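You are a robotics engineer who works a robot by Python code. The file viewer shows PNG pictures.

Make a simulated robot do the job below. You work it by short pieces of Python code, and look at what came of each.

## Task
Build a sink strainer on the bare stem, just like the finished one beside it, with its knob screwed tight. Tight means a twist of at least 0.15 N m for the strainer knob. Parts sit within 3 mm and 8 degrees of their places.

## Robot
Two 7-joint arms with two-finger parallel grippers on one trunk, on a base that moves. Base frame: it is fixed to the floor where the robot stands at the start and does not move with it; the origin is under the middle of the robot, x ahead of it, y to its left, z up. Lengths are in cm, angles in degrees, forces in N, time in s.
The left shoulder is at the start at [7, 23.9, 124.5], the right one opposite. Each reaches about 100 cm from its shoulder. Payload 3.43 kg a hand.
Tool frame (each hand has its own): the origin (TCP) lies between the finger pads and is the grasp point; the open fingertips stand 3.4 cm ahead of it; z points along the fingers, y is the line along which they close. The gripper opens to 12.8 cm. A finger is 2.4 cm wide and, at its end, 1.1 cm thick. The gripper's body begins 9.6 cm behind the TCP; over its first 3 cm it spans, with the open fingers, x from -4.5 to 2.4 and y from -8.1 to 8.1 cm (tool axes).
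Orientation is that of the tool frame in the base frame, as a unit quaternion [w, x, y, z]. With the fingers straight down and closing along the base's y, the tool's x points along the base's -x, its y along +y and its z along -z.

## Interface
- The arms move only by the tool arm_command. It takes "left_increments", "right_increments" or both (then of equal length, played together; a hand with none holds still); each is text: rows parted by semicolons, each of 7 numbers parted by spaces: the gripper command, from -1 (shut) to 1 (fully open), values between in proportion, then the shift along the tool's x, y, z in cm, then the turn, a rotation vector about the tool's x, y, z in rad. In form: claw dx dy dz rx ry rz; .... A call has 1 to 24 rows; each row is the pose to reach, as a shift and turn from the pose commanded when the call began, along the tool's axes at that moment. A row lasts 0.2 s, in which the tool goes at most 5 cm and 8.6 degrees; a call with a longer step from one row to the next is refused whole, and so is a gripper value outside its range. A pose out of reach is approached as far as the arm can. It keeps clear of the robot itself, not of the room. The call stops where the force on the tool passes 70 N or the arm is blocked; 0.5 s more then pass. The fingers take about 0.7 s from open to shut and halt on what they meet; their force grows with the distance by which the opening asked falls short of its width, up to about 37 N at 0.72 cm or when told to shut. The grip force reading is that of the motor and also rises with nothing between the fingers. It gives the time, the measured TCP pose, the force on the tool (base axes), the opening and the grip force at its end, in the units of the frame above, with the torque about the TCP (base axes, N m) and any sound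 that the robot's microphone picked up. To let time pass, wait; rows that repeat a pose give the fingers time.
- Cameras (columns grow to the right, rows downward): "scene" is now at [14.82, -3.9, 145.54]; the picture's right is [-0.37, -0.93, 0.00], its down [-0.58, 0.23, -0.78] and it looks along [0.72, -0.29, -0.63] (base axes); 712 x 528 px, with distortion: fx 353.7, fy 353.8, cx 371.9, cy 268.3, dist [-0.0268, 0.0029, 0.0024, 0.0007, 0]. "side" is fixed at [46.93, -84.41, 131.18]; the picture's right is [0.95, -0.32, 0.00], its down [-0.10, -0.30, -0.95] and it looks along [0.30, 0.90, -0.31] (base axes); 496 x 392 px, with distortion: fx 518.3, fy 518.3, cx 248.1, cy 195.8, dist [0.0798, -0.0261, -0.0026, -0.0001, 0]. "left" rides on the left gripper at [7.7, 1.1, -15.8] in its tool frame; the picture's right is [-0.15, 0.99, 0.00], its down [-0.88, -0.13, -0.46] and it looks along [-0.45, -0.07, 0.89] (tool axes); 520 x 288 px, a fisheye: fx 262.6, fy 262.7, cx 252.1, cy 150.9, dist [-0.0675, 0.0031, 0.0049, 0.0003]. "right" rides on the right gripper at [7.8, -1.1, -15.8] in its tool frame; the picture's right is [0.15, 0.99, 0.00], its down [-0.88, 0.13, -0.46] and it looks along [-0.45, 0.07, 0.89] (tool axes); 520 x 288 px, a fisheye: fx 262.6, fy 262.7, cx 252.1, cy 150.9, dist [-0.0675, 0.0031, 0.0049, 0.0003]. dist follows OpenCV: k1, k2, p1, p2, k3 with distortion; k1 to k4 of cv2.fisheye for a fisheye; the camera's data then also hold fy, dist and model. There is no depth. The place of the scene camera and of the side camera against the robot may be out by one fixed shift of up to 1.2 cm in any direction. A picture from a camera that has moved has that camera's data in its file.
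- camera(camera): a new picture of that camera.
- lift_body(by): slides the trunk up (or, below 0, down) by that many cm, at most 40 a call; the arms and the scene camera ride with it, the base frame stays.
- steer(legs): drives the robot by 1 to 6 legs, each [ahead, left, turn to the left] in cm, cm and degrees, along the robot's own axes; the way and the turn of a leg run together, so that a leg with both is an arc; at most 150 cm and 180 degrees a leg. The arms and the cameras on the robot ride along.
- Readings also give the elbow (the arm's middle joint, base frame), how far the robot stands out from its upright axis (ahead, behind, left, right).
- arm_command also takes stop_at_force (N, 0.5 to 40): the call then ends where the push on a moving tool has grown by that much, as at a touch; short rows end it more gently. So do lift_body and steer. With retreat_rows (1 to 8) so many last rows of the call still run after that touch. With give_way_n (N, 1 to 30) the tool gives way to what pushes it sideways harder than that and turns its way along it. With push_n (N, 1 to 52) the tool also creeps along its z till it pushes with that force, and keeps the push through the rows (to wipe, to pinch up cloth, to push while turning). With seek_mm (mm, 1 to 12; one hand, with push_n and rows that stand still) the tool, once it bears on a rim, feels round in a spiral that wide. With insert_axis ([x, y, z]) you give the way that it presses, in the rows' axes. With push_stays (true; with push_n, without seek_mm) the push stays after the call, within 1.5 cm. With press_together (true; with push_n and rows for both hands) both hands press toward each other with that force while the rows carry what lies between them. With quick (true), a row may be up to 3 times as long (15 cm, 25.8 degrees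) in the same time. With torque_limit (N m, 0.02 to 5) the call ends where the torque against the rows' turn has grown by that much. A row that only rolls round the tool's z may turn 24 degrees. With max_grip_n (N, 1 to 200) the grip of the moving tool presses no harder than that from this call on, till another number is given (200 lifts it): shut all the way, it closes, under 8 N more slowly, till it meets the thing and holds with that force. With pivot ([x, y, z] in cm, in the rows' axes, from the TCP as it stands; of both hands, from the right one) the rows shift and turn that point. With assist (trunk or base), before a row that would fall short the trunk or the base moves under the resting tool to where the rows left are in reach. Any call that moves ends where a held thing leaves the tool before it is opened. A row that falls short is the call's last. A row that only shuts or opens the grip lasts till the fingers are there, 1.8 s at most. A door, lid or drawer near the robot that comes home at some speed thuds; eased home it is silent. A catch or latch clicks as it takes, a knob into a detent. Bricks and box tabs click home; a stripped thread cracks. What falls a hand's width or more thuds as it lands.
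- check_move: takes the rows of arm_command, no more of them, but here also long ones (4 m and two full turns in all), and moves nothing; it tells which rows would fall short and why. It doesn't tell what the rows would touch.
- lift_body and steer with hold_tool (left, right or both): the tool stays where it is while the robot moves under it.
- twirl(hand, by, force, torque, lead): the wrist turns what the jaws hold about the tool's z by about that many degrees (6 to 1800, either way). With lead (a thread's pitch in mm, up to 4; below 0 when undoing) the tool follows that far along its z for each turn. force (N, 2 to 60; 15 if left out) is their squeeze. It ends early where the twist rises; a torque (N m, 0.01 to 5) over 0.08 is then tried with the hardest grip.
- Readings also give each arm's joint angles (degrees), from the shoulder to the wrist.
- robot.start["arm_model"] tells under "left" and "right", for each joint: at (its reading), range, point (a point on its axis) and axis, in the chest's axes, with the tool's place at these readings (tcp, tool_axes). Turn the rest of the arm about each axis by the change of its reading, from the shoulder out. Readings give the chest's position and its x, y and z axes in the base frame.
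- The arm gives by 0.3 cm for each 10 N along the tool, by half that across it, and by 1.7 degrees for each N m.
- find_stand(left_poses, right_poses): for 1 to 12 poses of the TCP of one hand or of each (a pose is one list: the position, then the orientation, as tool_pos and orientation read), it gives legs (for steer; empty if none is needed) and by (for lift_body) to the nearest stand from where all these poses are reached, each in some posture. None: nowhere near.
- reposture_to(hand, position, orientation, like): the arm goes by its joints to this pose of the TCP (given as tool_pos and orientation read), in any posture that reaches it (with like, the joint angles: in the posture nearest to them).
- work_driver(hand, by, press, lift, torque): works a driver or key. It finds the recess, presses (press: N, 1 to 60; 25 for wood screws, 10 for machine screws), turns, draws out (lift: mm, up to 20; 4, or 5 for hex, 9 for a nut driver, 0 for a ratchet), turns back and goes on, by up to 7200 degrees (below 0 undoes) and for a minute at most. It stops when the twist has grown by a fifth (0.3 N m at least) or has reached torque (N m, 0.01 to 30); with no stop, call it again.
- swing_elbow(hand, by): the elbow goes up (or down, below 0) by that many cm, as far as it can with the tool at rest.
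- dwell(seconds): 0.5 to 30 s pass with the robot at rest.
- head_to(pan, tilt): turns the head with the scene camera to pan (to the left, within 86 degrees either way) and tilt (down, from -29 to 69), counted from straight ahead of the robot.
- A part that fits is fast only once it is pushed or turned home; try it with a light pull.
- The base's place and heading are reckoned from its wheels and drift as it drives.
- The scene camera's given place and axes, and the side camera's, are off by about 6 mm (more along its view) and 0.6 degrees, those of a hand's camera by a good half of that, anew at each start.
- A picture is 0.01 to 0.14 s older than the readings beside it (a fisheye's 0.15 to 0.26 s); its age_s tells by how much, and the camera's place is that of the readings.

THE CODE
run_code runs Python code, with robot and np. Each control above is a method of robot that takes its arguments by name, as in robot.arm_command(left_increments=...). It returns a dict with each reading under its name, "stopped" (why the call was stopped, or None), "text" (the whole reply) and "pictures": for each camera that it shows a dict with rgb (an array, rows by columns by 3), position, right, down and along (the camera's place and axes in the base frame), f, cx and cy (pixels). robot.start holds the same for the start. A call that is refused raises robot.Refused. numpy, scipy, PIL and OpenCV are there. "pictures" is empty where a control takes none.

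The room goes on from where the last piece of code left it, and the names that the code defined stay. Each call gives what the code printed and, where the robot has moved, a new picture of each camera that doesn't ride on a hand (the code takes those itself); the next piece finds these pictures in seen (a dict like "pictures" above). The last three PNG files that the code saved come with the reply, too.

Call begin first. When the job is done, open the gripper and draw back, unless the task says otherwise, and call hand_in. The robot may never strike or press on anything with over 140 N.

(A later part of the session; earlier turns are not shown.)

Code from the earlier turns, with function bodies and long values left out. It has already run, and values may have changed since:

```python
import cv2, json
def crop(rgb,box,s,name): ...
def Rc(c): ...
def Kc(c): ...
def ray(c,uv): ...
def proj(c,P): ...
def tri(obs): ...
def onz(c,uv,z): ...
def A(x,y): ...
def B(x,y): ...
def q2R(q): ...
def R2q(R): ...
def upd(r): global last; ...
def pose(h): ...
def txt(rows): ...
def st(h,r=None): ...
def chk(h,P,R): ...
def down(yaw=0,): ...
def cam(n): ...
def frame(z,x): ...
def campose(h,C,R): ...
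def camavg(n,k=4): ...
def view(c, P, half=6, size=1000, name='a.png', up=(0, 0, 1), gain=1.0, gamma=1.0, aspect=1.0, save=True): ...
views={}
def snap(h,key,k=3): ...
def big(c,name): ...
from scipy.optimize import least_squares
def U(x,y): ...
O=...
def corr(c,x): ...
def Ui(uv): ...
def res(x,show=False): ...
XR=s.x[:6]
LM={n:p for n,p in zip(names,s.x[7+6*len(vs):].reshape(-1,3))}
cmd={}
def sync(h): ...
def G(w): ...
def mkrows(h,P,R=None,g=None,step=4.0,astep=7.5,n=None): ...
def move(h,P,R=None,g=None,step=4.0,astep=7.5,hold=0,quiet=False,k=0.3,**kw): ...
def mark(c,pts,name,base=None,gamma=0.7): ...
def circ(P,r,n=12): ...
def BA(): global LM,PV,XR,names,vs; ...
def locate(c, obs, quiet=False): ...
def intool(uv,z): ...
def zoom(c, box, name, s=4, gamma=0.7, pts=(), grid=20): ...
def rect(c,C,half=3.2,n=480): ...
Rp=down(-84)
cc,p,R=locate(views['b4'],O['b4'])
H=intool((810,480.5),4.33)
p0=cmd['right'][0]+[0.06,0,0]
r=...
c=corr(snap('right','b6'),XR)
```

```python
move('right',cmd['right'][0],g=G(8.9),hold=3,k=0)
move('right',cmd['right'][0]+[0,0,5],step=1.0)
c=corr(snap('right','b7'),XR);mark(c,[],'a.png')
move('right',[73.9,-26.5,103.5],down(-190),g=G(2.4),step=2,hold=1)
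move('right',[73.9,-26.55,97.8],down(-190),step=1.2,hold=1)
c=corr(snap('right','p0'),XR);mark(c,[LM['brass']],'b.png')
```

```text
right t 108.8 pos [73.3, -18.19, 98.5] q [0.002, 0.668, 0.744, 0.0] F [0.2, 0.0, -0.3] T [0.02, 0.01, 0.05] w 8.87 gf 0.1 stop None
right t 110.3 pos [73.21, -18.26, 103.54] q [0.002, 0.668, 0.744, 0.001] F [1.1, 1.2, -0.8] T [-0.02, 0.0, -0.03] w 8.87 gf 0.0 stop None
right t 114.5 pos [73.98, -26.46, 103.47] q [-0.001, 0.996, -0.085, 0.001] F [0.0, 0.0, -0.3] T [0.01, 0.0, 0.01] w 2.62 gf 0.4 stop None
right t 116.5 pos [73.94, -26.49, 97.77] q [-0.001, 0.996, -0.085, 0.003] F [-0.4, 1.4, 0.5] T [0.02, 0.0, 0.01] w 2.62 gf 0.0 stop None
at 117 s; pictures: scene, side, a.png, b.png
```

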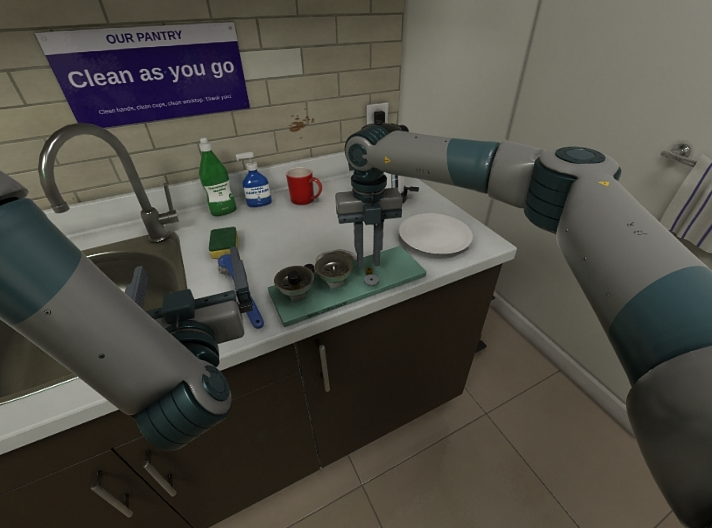

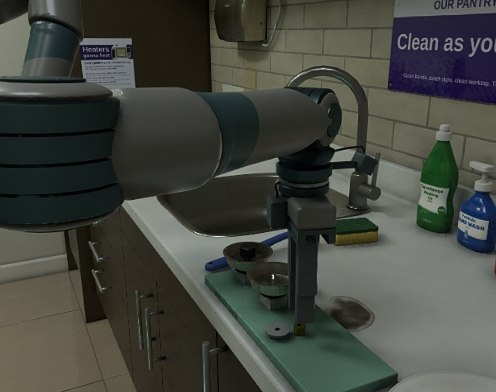

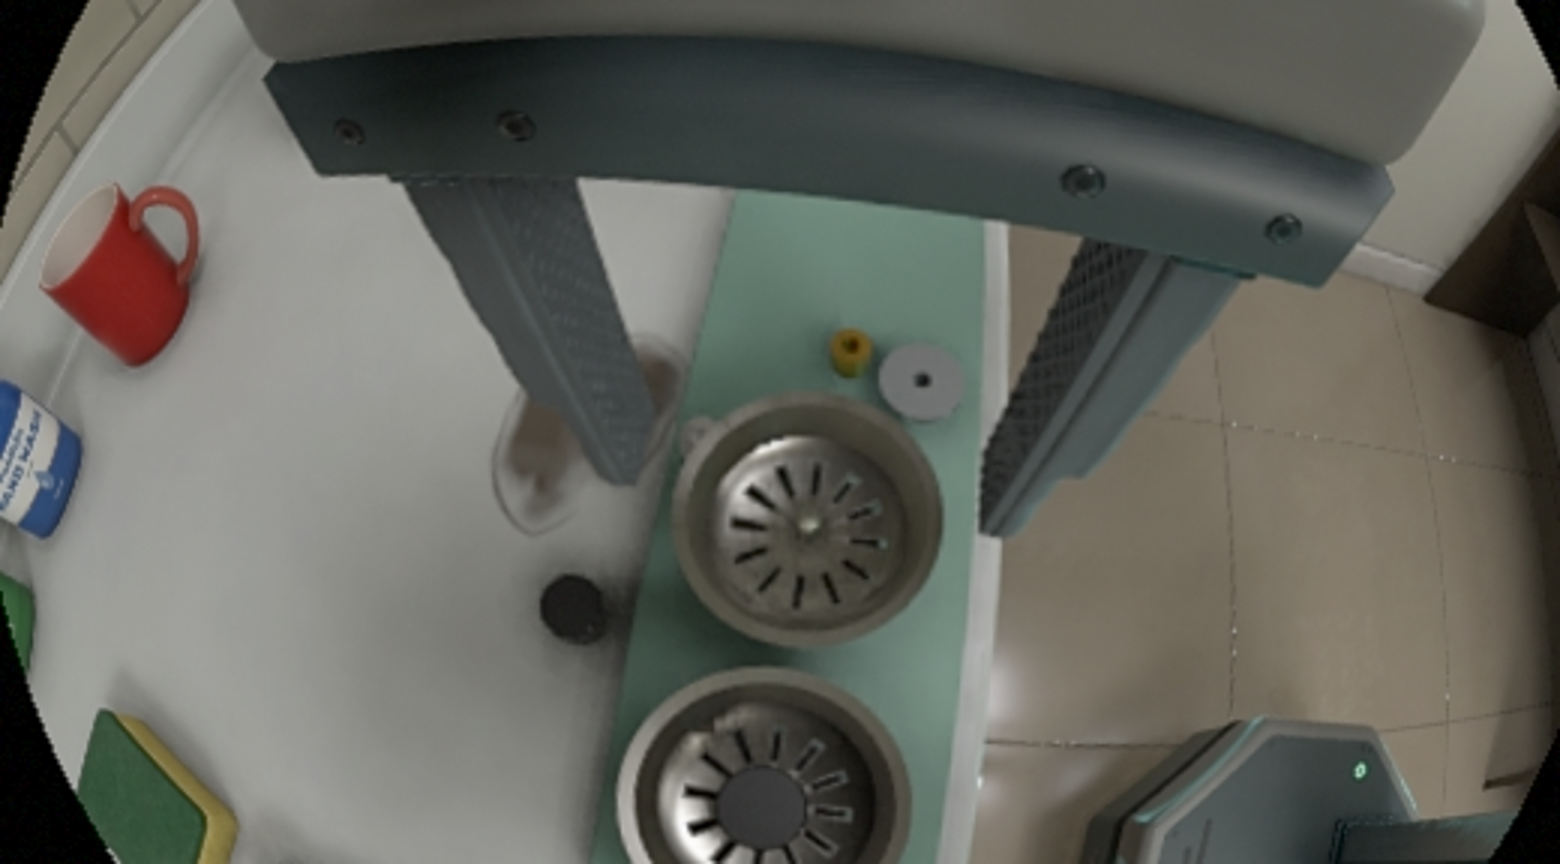

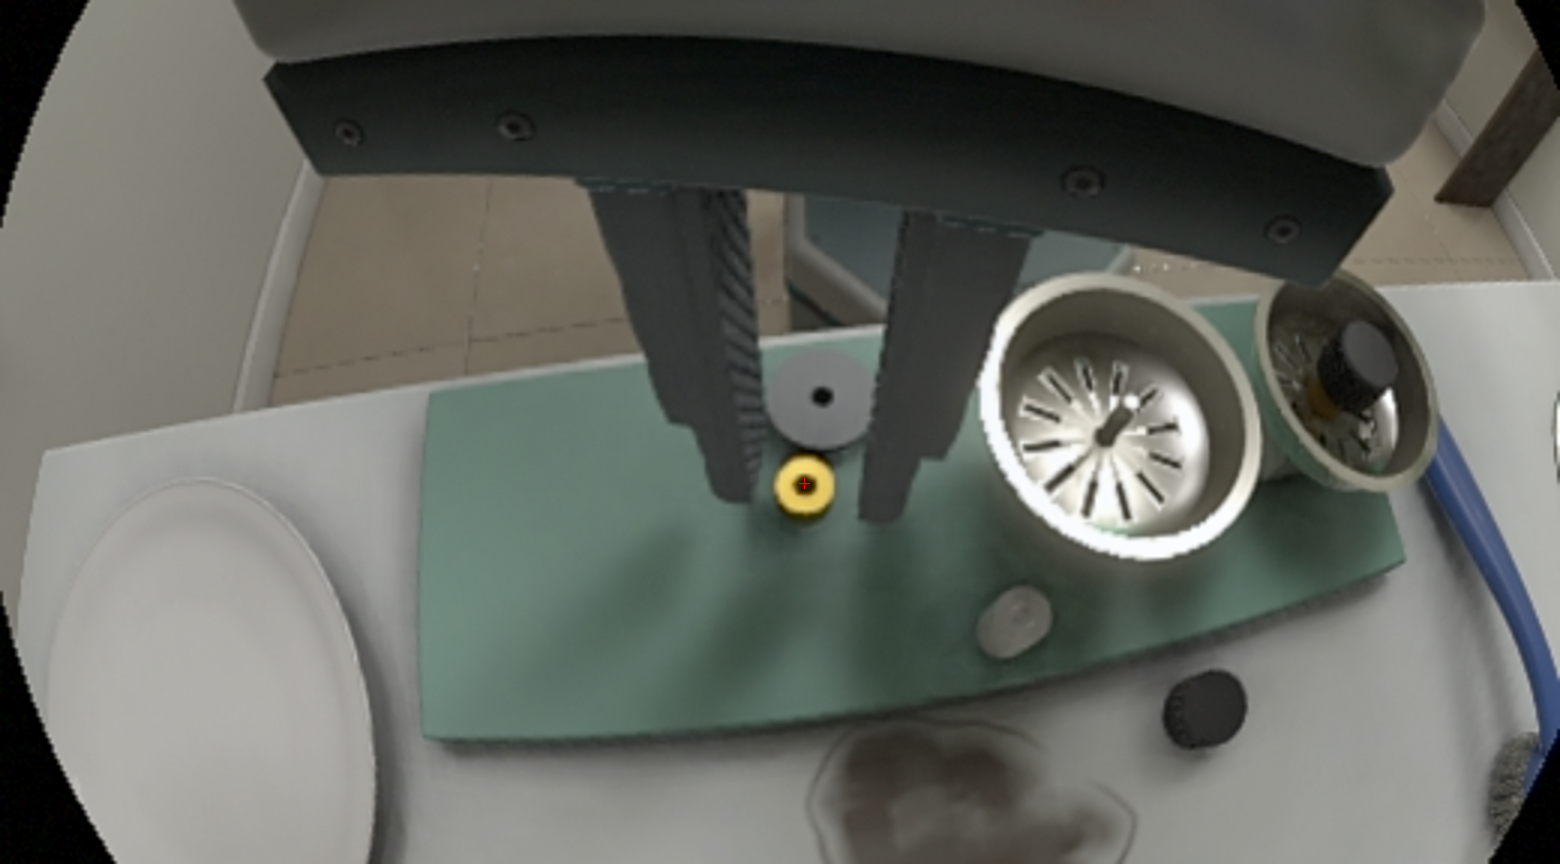

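```python
O['p0']=dict(brass=(805,484),grey=(822,396),white=(1024,612),BR=(423,736),BL=(1405,561),knob2=(1214,705),fk=(1369,353))
cc,p,R=locate(views['p0'],O['p0'])
d=np.r_[LM['brass'][:2]+[0.1,-0.02],91.9]-(p+3.4*R[:,2]);print(d)
p0=cmd['right'][0].copy()
move('right',p0+[d[0],d[1],-0.8],step=0.7,k=0)
r=move('right',p0+d,step=0.25,stop_at_force=3,k=0)
c=corr(snap('right','p1'),XR);mark(c,[],'a.png')
if not r['stopped']:
    move('right',cmd['right'][0],g=-1,hold=4,max_grip_n=14,k=0)
    c=corr(snap('right','p2'),XR);zoom(c,(680,330,940,590),'b.png',s=4)
```

```text
fit rms px 0.54 tool in map [ 74.01 -26.41  97.76] reading [ 73.94 -26.49  97.77] z axis [ 0.003   0.0073 -0.9999] tips centre [ 74.02 -26.39  94.36]
[-0.14710555 -0.14319107 -2.46056023]
right t 117.5 pos [73.91, -26.59, 96.98] q [-0.002, 0.996, -0.085, 0.002] F [0.3, 0.3, 0.4] T [0.03, 0.0, -0.01] w 2.36 gf 0.1 stop None
right t 119.4 pos [73.75, -26.61, 95.27] q [-0.002, 0.996, -0.085, 0.002] F [-0.1, -0.4, 0.0] T [0.01, 0.01, 0.0] w 2.36 gf 0.1 stop None
right t 122.1 pos [73.76, -26.59, 95.29] q [-0.001, 0.996, -0.085, 0.002] F [0.6, 0.1, -0.7] T [0.06, 0.0, -0.02] w 1.52 gf 10.9 stop None
at 122 s; pictures: scene, side, a.png, b.png
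```

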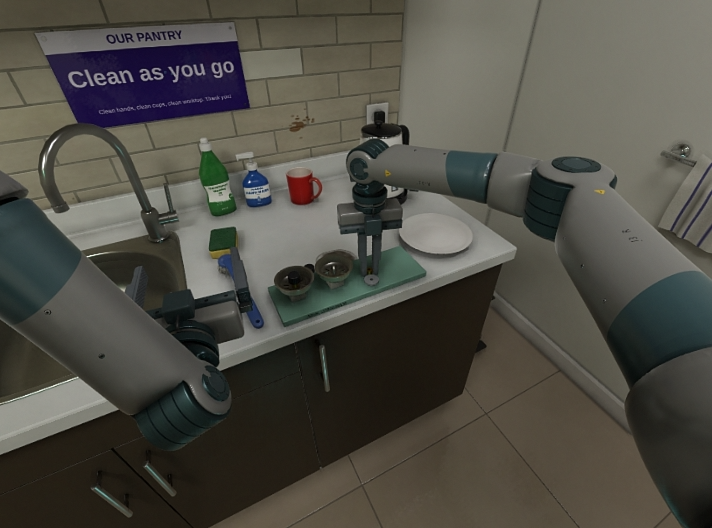

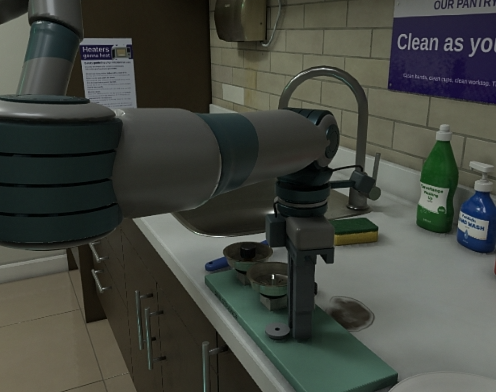

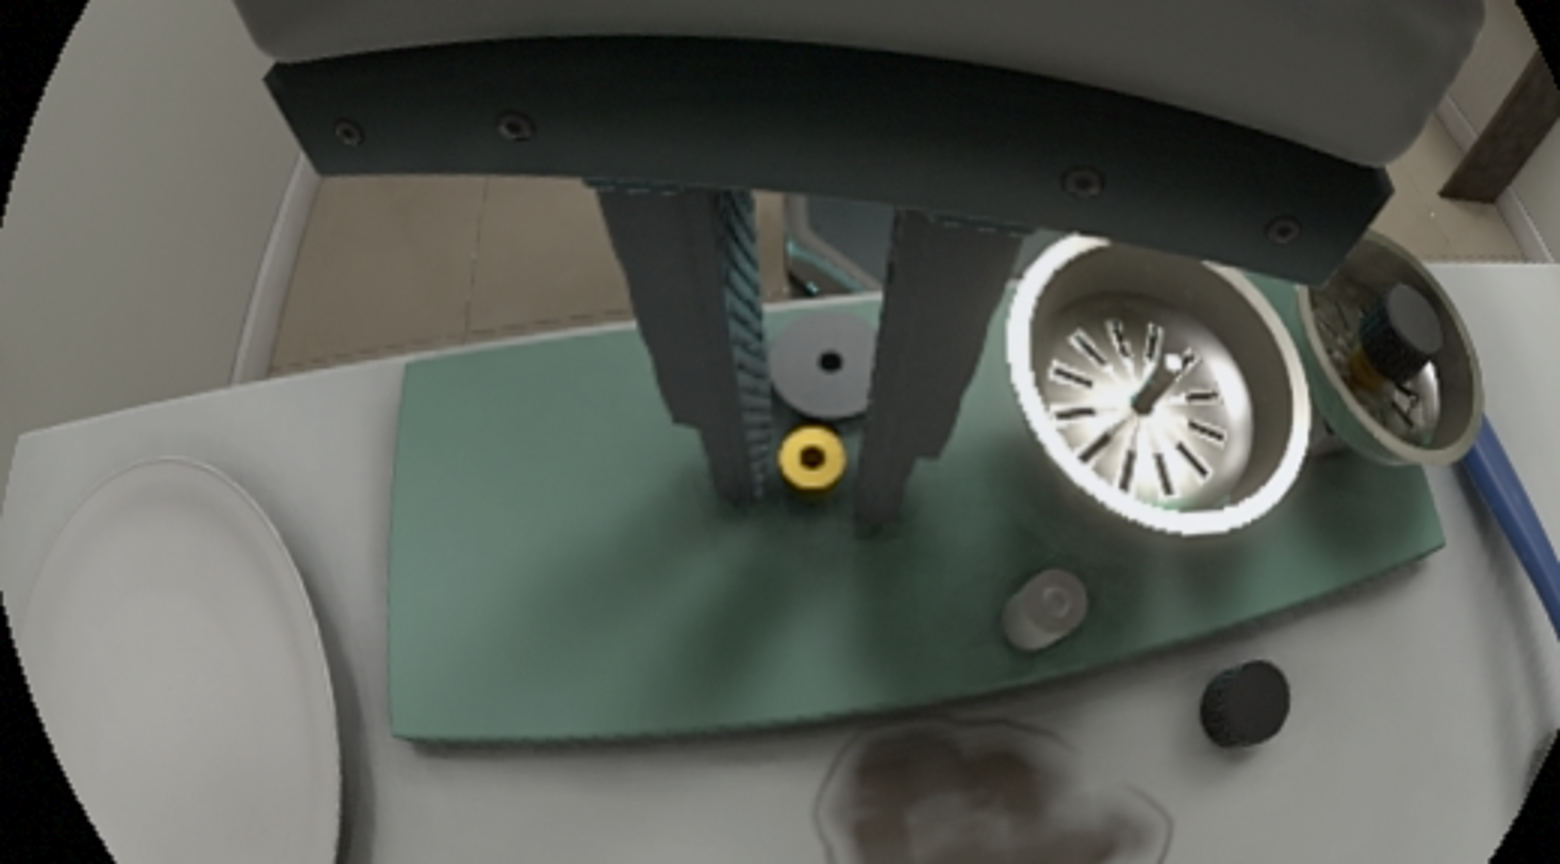

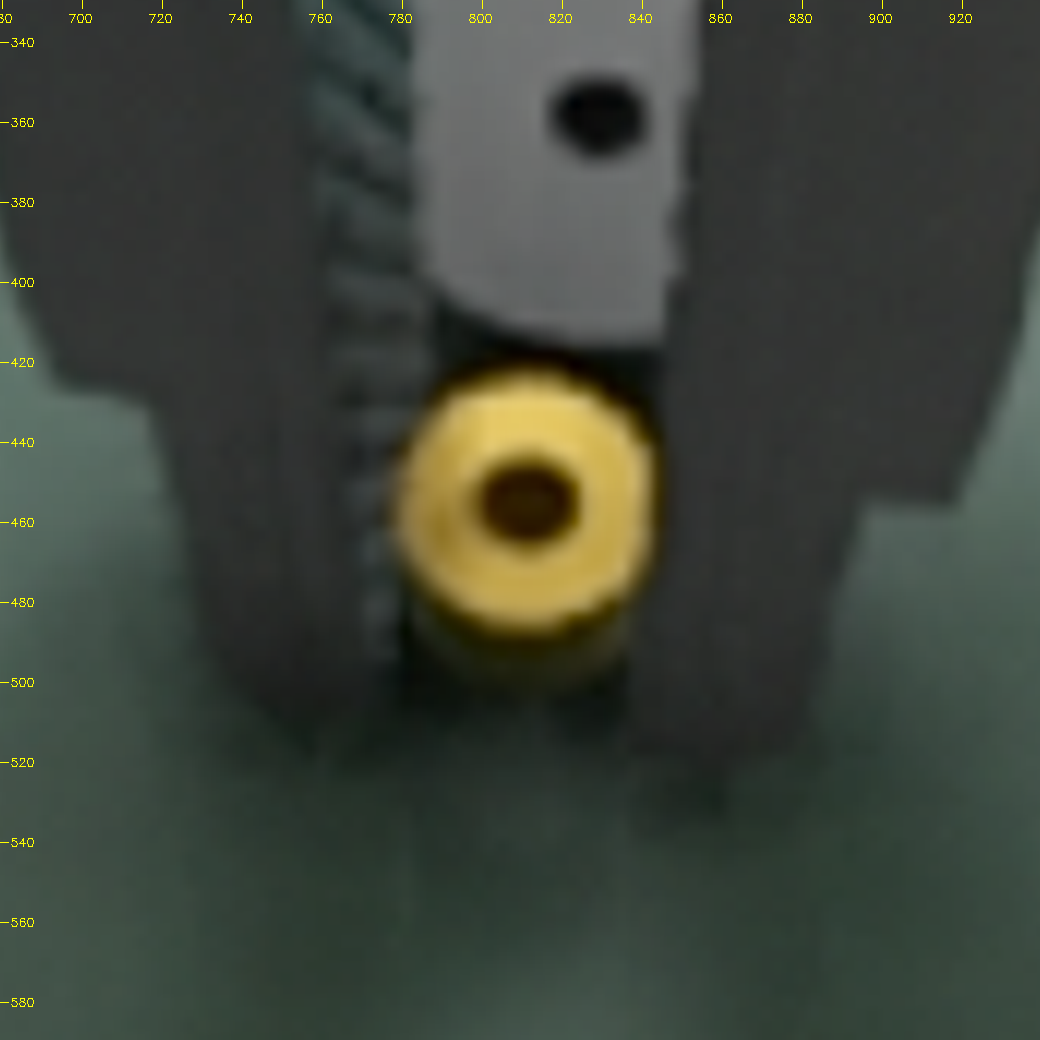

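```python
O['p1']=dict(brass=(812,456),grey=(830,361),white=(1058,599),BR=(391,735),BL=(1445,545),knob2=(1256,699),fk=(1414,317))
cc,p,R=locate(views['p1'],O['p1']);PH=R.T@(LM['brass']-p);print('top in tool',PH)
H=intool((811.5,455),PH[2]);print(H)
move('right',cmd['right'][0]+[0.1,0,2],step=0.6,k=0)
move('right',cmd['right'][0]+[0,0,6],step=1.5)
move('right',[73.5,-24,103.3],down(-84),step=2,hold=1)
t=np.array([73.3,-18.15,0])-Rp@np.r_[H[:2],0]
move('right',[t[0],t[1],103],Rp,step=2.0,hold=1)
move('right',[t[0],t[1],101.3],Rp,step=0.6,hold=1)
c=corr(snap('right','p3'),XR);mark(c,[],'a.png');zoom(c,(700,380,920,590),'b.png',s=4,pts=[LM['tip']])
crop(cam('side')['rgb'],(215,230,325,320),10,'c.png')
```

```text
fit rms px 0.58 tool in map [ 73.84 -26.57  95.39] reading [ 73.75 -26.61  95.27] z axis [ 0.0026  0.0087 -1.    ] tips centre [ 73.84 -26.54  91.99]
top in tool [-0.07369812 -0.02180899  2.57704187]
[-0.08731538  0.02609155  2.57704187]
right t 123.9 pos [73.97, -26.69, 97.26] q [0.0, 0.996, -0.084, 0.003] F [-1.2, 0.8, 0.3] T [0.0, -0.04, -0.02] w 1.52 gf 11.5 stop None
right t 125.3 pos [74.04, -26.58, 103.45] q [0.001, 0.996, -0.084, -0.001] F [-0.8, -0.3, 0.0] T [0.0, 0.0, -0.01] w 1.52 gf 11.0 stop None
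right t 128.9 pos [73.45, -24.01, 103.16] q [-0.003, 0.669, 0.744, 0.001] F [0.2, 0.2, 0.5] T [-0.03, 0.0, 0.02] w 1.52 gf 10.8 stop None
right t 130.1 pos [73.37, -17.96, 102.91] q [0.001, 0.67, 0.743, 0.001] F [-0.8, -0.2, -0.5] T [0.0, 0.03, -0.01] w 1.52 gf 10.6 stop None
right t 131.3 pos [73.31, -18.08, 101.23] q [0.001, 0.67, 0.743, 0.001] F [-0.2, 0.2, -0.7] T [-0.01, 0.03, 0.02] w 1.52 gf 10.9 stop None
at 131 s; pictures: scene, side, a.png, b.png, c.png
```

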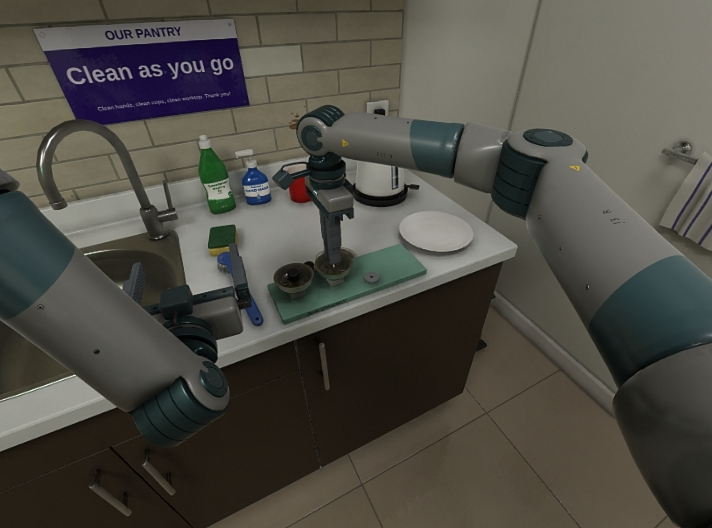

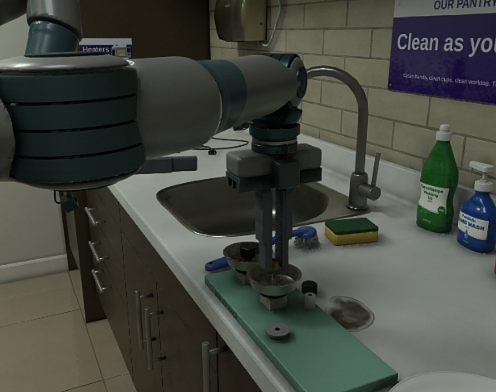

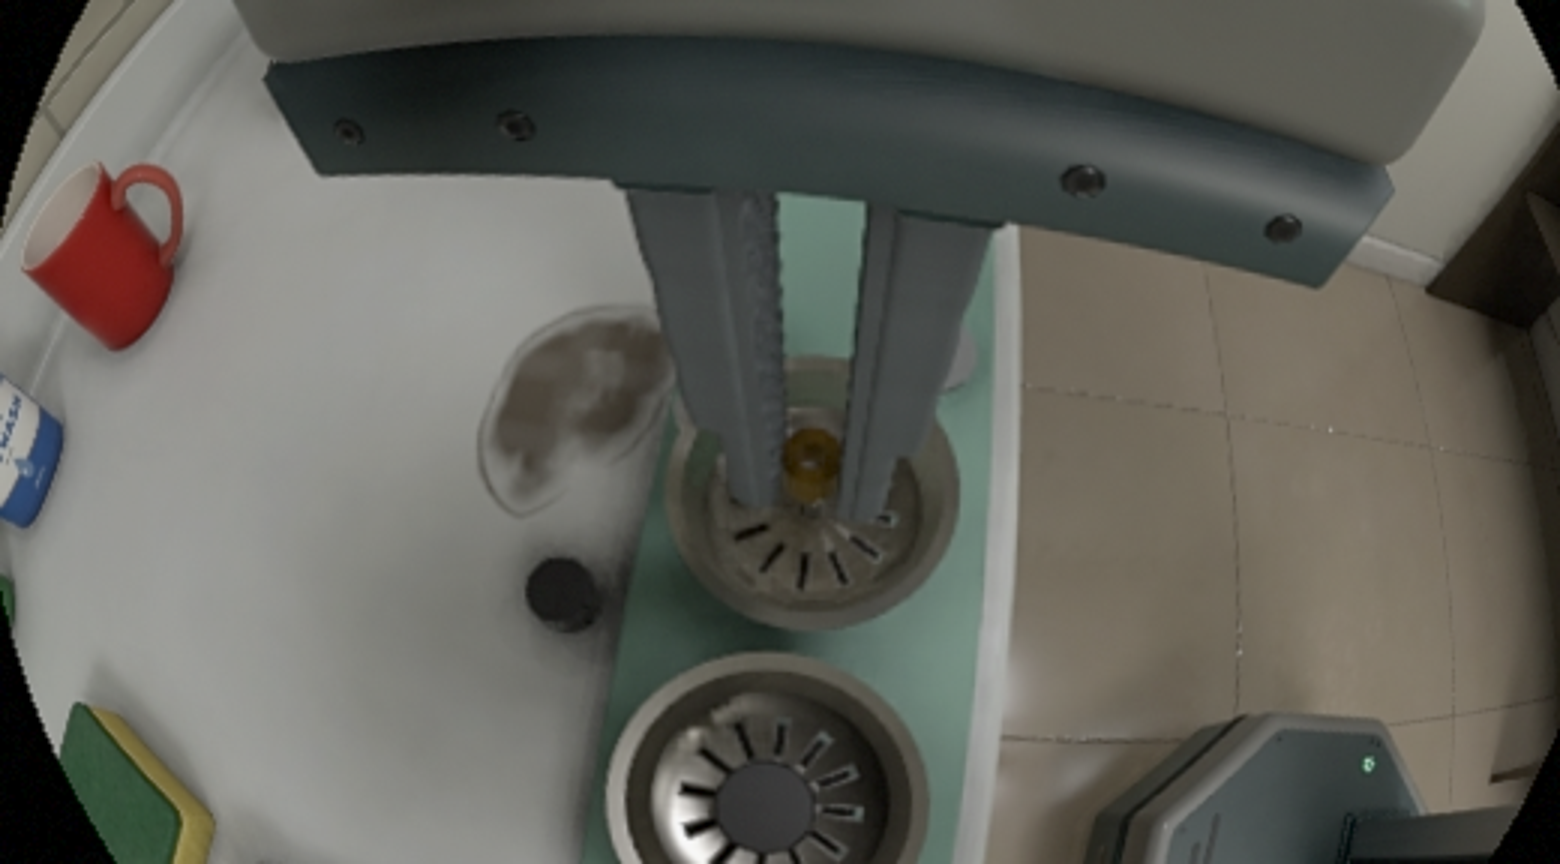

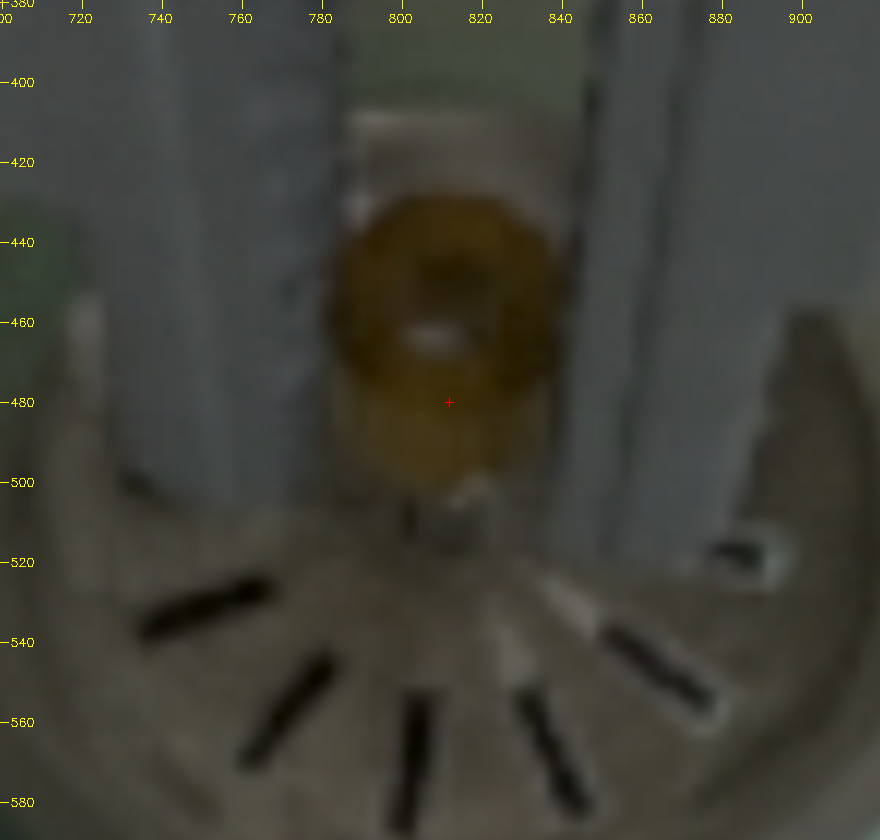

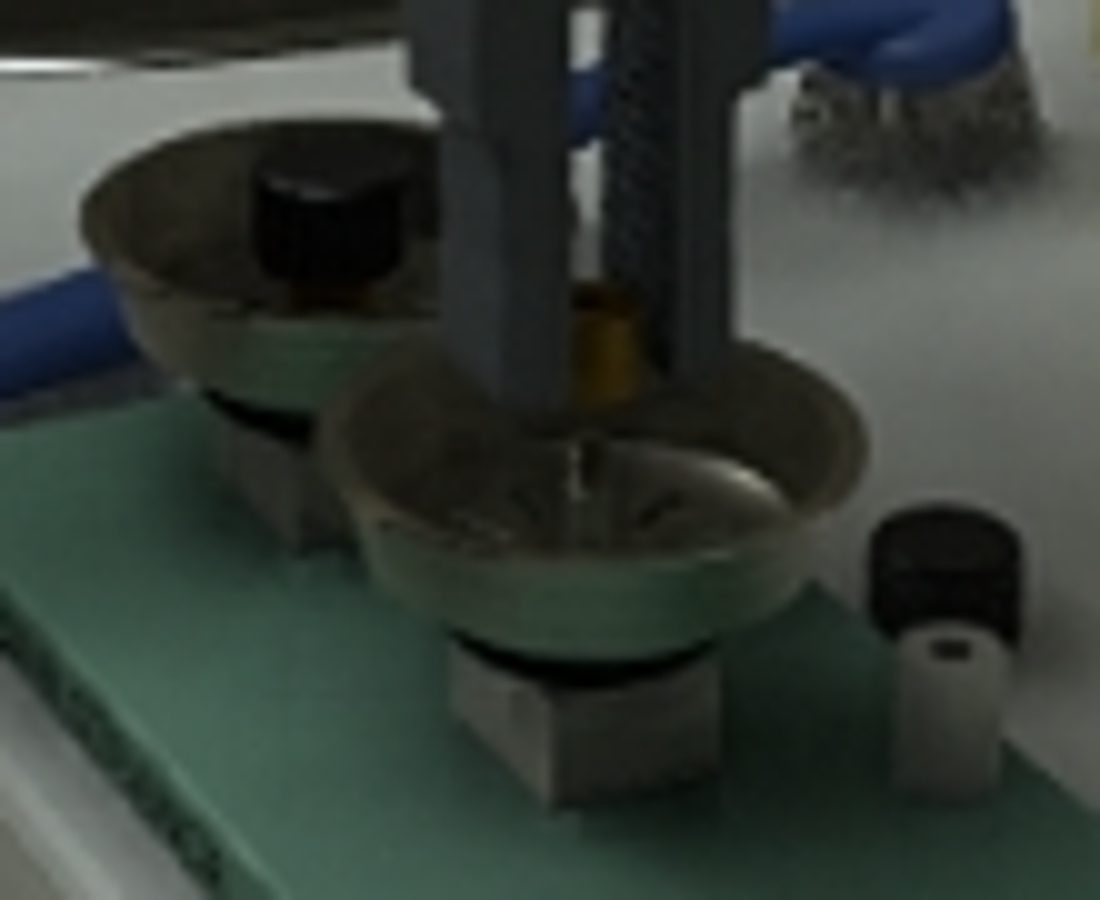

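```python
O['p3']=dict(knob2=(558,591),fk=(765,805))
cc,p,R=locate(views['p3'],O['p3'])
H=intool((811,455.5),PH[2]);Hb=H+[0,0,1.35];print(H,p+R@Hb,LM['tip'],cmd['right'][0])
zoom(cc,(500,340,980,864),'a.png',s=2,pts=circ([73.27,-18.2,96.7],4.0,24)+circ(LM['fk'],1.25)+circ(LM['knob2'],1.25)+circ([72.32,-9.36,96.7],4.0,24))
```

```text
fit rms px 0.13 tool in map [ 73.29 -17.98 101.31] reading [ 73.31 -18.08 101.23] z axis [ 2.8000e-03  7.0000e-04 -1.0001e+00] tips centre [ 73.3  -17.97  97.91]
[-0.07201868  0.03652583  2.57704187] [ 73.34332064 -18.04222107  97.38500878] [ 73.24998038 -18.21229067  96.45502657] [ 73.27844711 -18.07012318 101.279     ]
at 131 s; pictures: a.png
```

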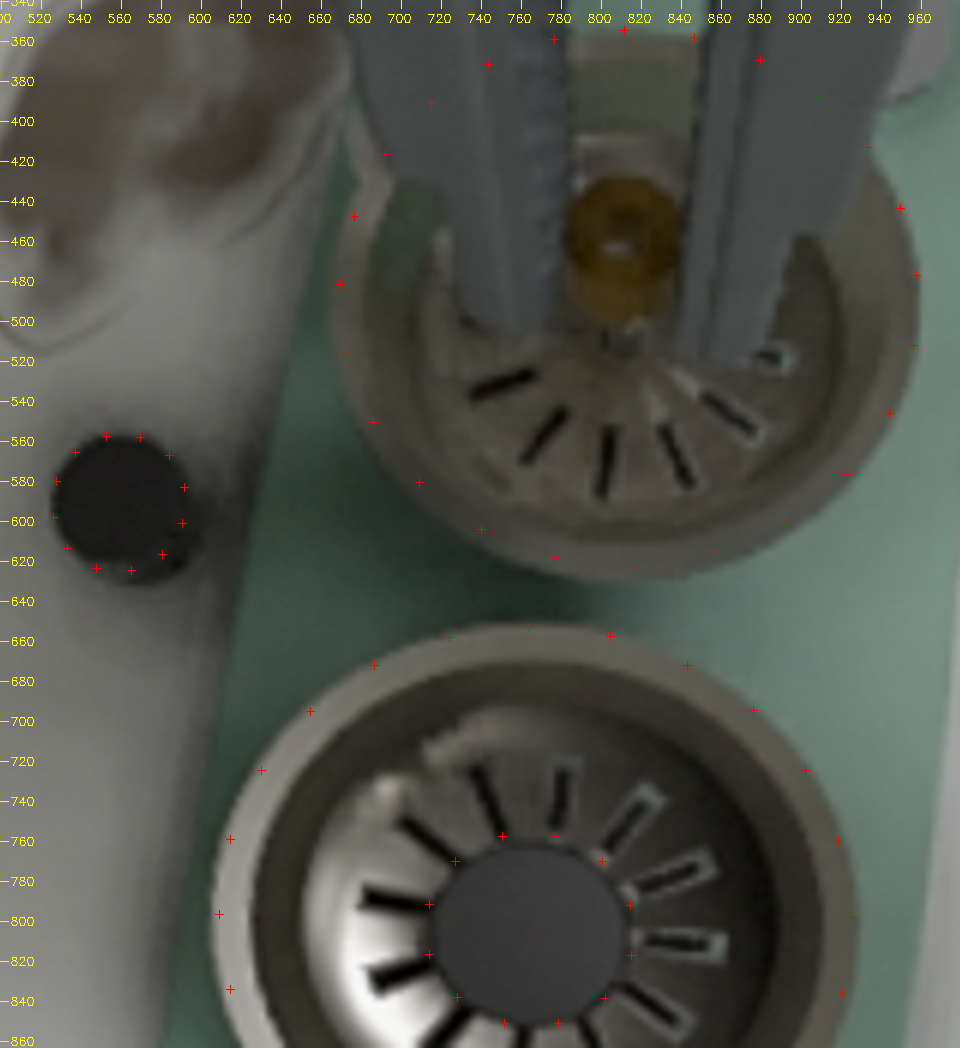

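```python
print(Ui(proj(cc,[73.27,-18.2,94.4])[0]), onz(cc,U(811,509),94.4))
O['b7']=dict(knob2=(571,606),fk=(762,808),brass=(851,345),grey=(922,380))
O['b6']=dict(knob2=(527,572),fk=(756,820),brass=(858,271),grey=(940,312))
def edgefit(obs,C0,r0,sign=None,rad=0.3,sect=None):
    # obs: list of (camera, list of angles); finds the strongest radial edge near the circle, fits centre and radius
    pts=[]
    for c,angs in obs:
        g=c['rgb'].astype(np.float32)
        for a in angs:
            rr=np.linspace(r0-rad,r0+rad,41);P=np.array(C0)+rr[:,None]*[np.cos(np.radians(a)),np.sin(np.radians(a)),0]
            uv=proj(c,P).astype(np.float32);v=cv2.remap(g,uv[:,0:1],uv[:,1:2],cv2.INTER_CUBIC)[:,0]
            gr=np.linalg.norm(v[6:]-v[:-6],axis=1);i=gr.argmax()
            if 0<i<len(gr)-1 and gr[i]>12: pts.append((c,uv[i+3]))
    def res(x): return [np.linalg.norm(onz(c,uv,x[2])[:2]-x[:2])-x[3] for c,uv in pts]+[(x[2]-C0[2])*0.02]
    s=least_squares(res,[*C0,r0],loss='soft_l1',f_scale=0.03);return s.x,len(pts),np.median(np.abs(s.fun))
cams={v:locate(views[v],O[v],True)[0] for v in ['b6','b7','p0','p1','p3','s7','s8','t0']}
for v in ['b6','b7','p0','p1','p3']:
    print(v,edgefit([(cams[v],range(0,360,6))],[73.27,-18.2,96.7],4.05))
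print('all',edgefit([(cams[v],range(0,360,6)) for v in ['b6','b7','p0','p1','p3']],[73.27,-18.2,96.7],4.05))
print('model',edgefit([(cams[v],range(0,360,6)) for v in ['b6','b7','p0','t0','p3']],[72.32,-9.36,96.7],4.05))
print('seal',edgefit([(cams[v],range(0,360,6)) for v in ['s7','s8']],[73.27,-18.2,94.25],2.35))
```

```text
[813.65024853 508.51251804] [ 73.34559907 -18.16529134  94.4       ]
b6 (array([ 71.80793451, -10.92553709, 113.16547461,   0.18928981]), 43, np.float64(0.0012831261484513717))
b7 (array([ 73.174647  , -17.44642536,  98.70120324,   3.71876703]), 43, np.float64(0.011513990674991037))
p0 (array([ 81.20477723, -26.40766235, 112.25012868,   0.25099329]), 59, np.float64(0.0011548950974442779))
p1 (array([ 79.30769606, -24.67491164, 106.97043785,   1.13027572]), 47, np.float64(0.003651127317241265))
p3 (array([ 72.35545556, -13.95953085, 107.52803094,   1.888853  ]), 32, np.float64(0.007661885391136991))
all (array([ 73.35173024, -18.16748662,  96.54755157,   4.13347206]), 224, np.float64(0.02374342037504462))
model (array([72.30987437, -9.31290712, 96.60590784,  4.11639661]), 200, np.float64(0.014977537334423197))
seal (array([ 73.31497076, -18.18866053,  94.17591725,   2.40430851]), 115, np.float64(0.019992104248858222))
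at 131 s; pictures: none, as the robot has not moved
```

```python
STEM=np.array([73.29,-18.19])
p0=cmd['right'][0]+[-0.05,-0.14,0]
r=move('right',p0+[0,0,-0.4],k=0,hold=1)
r=move('right',p0+[0,0,-2.0],step=0.1,stop_at_force=2.5,k=0)
c=corr(snap('right','p4'),XR);zoom(c,(700,380,920,590),'b.png',s=4,gamma=0.5)
crop(cam('side')['rgb'],(215,230,325,320),10,'c.png')
```

```text
right t 131.9 pos [73.26, -18.13, 100.88] q [0.001, 0.67, 0.743, 0.001] F [-0.5, 0.3, -0.9] T [-0.02, 0.0, -0.02] w 1.52 gf 10.5 stop None
right t 135.8 pos [73.24, -18.14, 99.34] q [-0.001, 0.671, 0.742, -0.001] F [-0.3, -0.2, -0.1] T [0.01, -0.02, 0.02] w 1.52 gf 10.7 stop None
at 136 s; pictures: scene, side, b.png, c.png
```

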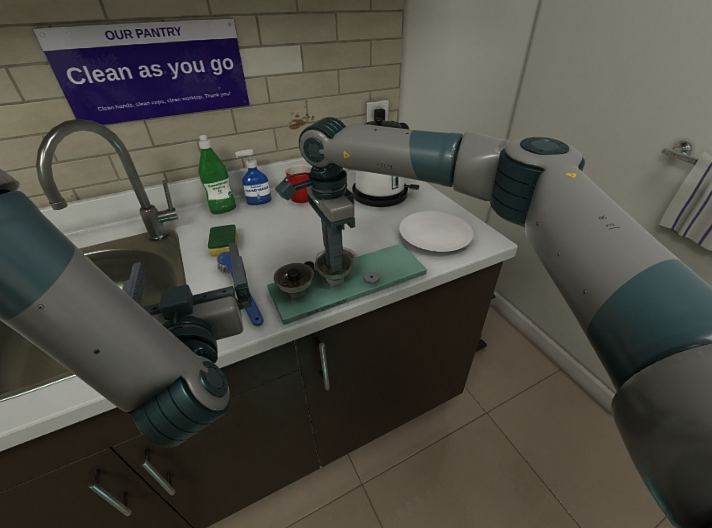

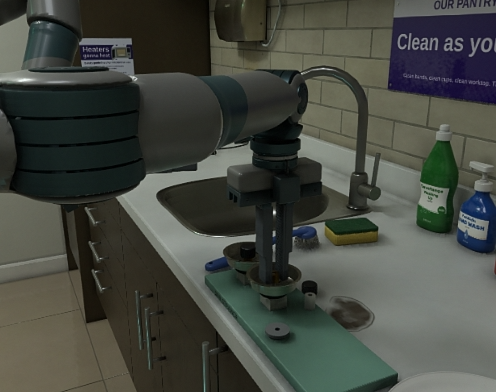

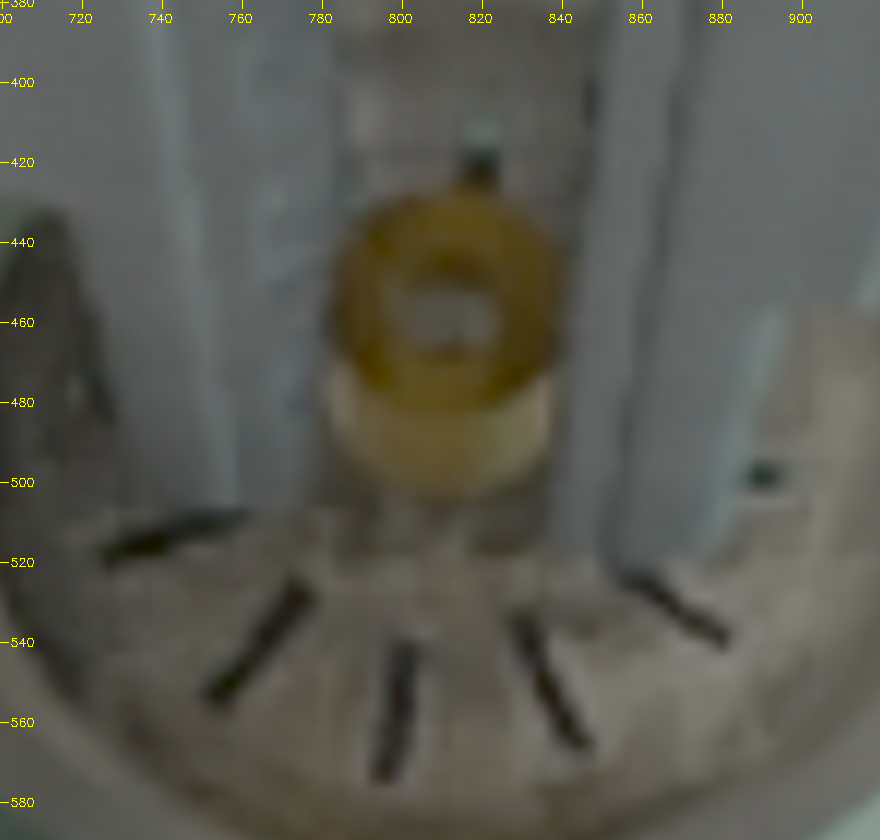

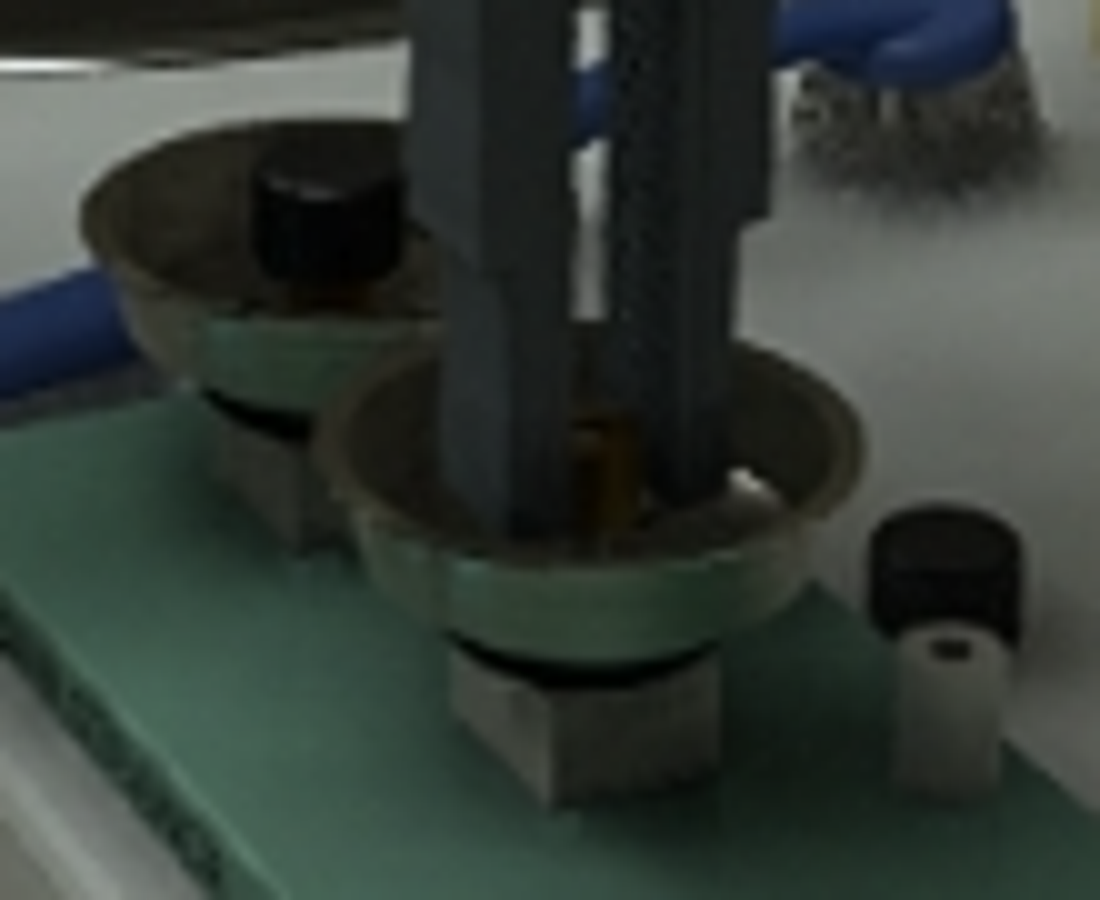

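```python
p0=cmd['right'][0].copy()
r=move('right',p0+[0,0,-1.5],step=0.1,stop_at_force=2.5,k=0)
if r['stopped'] and pose('right')[0][2]<98.6:
    move('right',cmd['right'][0],g=G(2.3),hold=4,k=0)
    c=corr(snap('right','p5'),XR);zoom(c,(700,380,920,590),'a.png',s=4,gamma=0.5)
    move('right',cmd['right'][0]+[0,0,5],step=1.0)
    c=corr(snap('right','p6'),XR);mark(c,[],'b.png')
crop(cam('side')['rgb'],(215,230,325,320),10,'c.png')
```

```text
right t 139.2 pos [73.3, -18.24, 98.37] q [-0.002, 0.67, 0.743, 0.001] F [0.3, 0.5, -0.1] T [0.01, 0.01, 0.0] w 1.52 gf 11.0 stop stopped in row 14 (right hand): the force on the tool changed by as much as was asked; the commanded pose now lies on the row's line, as far along as the tool got
right t 140.6 pos [73.21, -18.19, 98.2] q [0.002, 0.67, 0.742, 0.002] F [-0.5, 0.3, 0.1] T [-0.02, -0.01, 0.02] w 2.3 gf 0.0 stop None
right t 142.3 pos [73.07, -18.17, 103.37] q [0.002, 0.67, 0.742, 0.002] F [0.7, 1.0, 0.5] T [0.03, 0.04, -0.01] w 2.3 gf 0.0 stop None
at 142 s; pictures: scene, side, a.png, b.png, c.png
```

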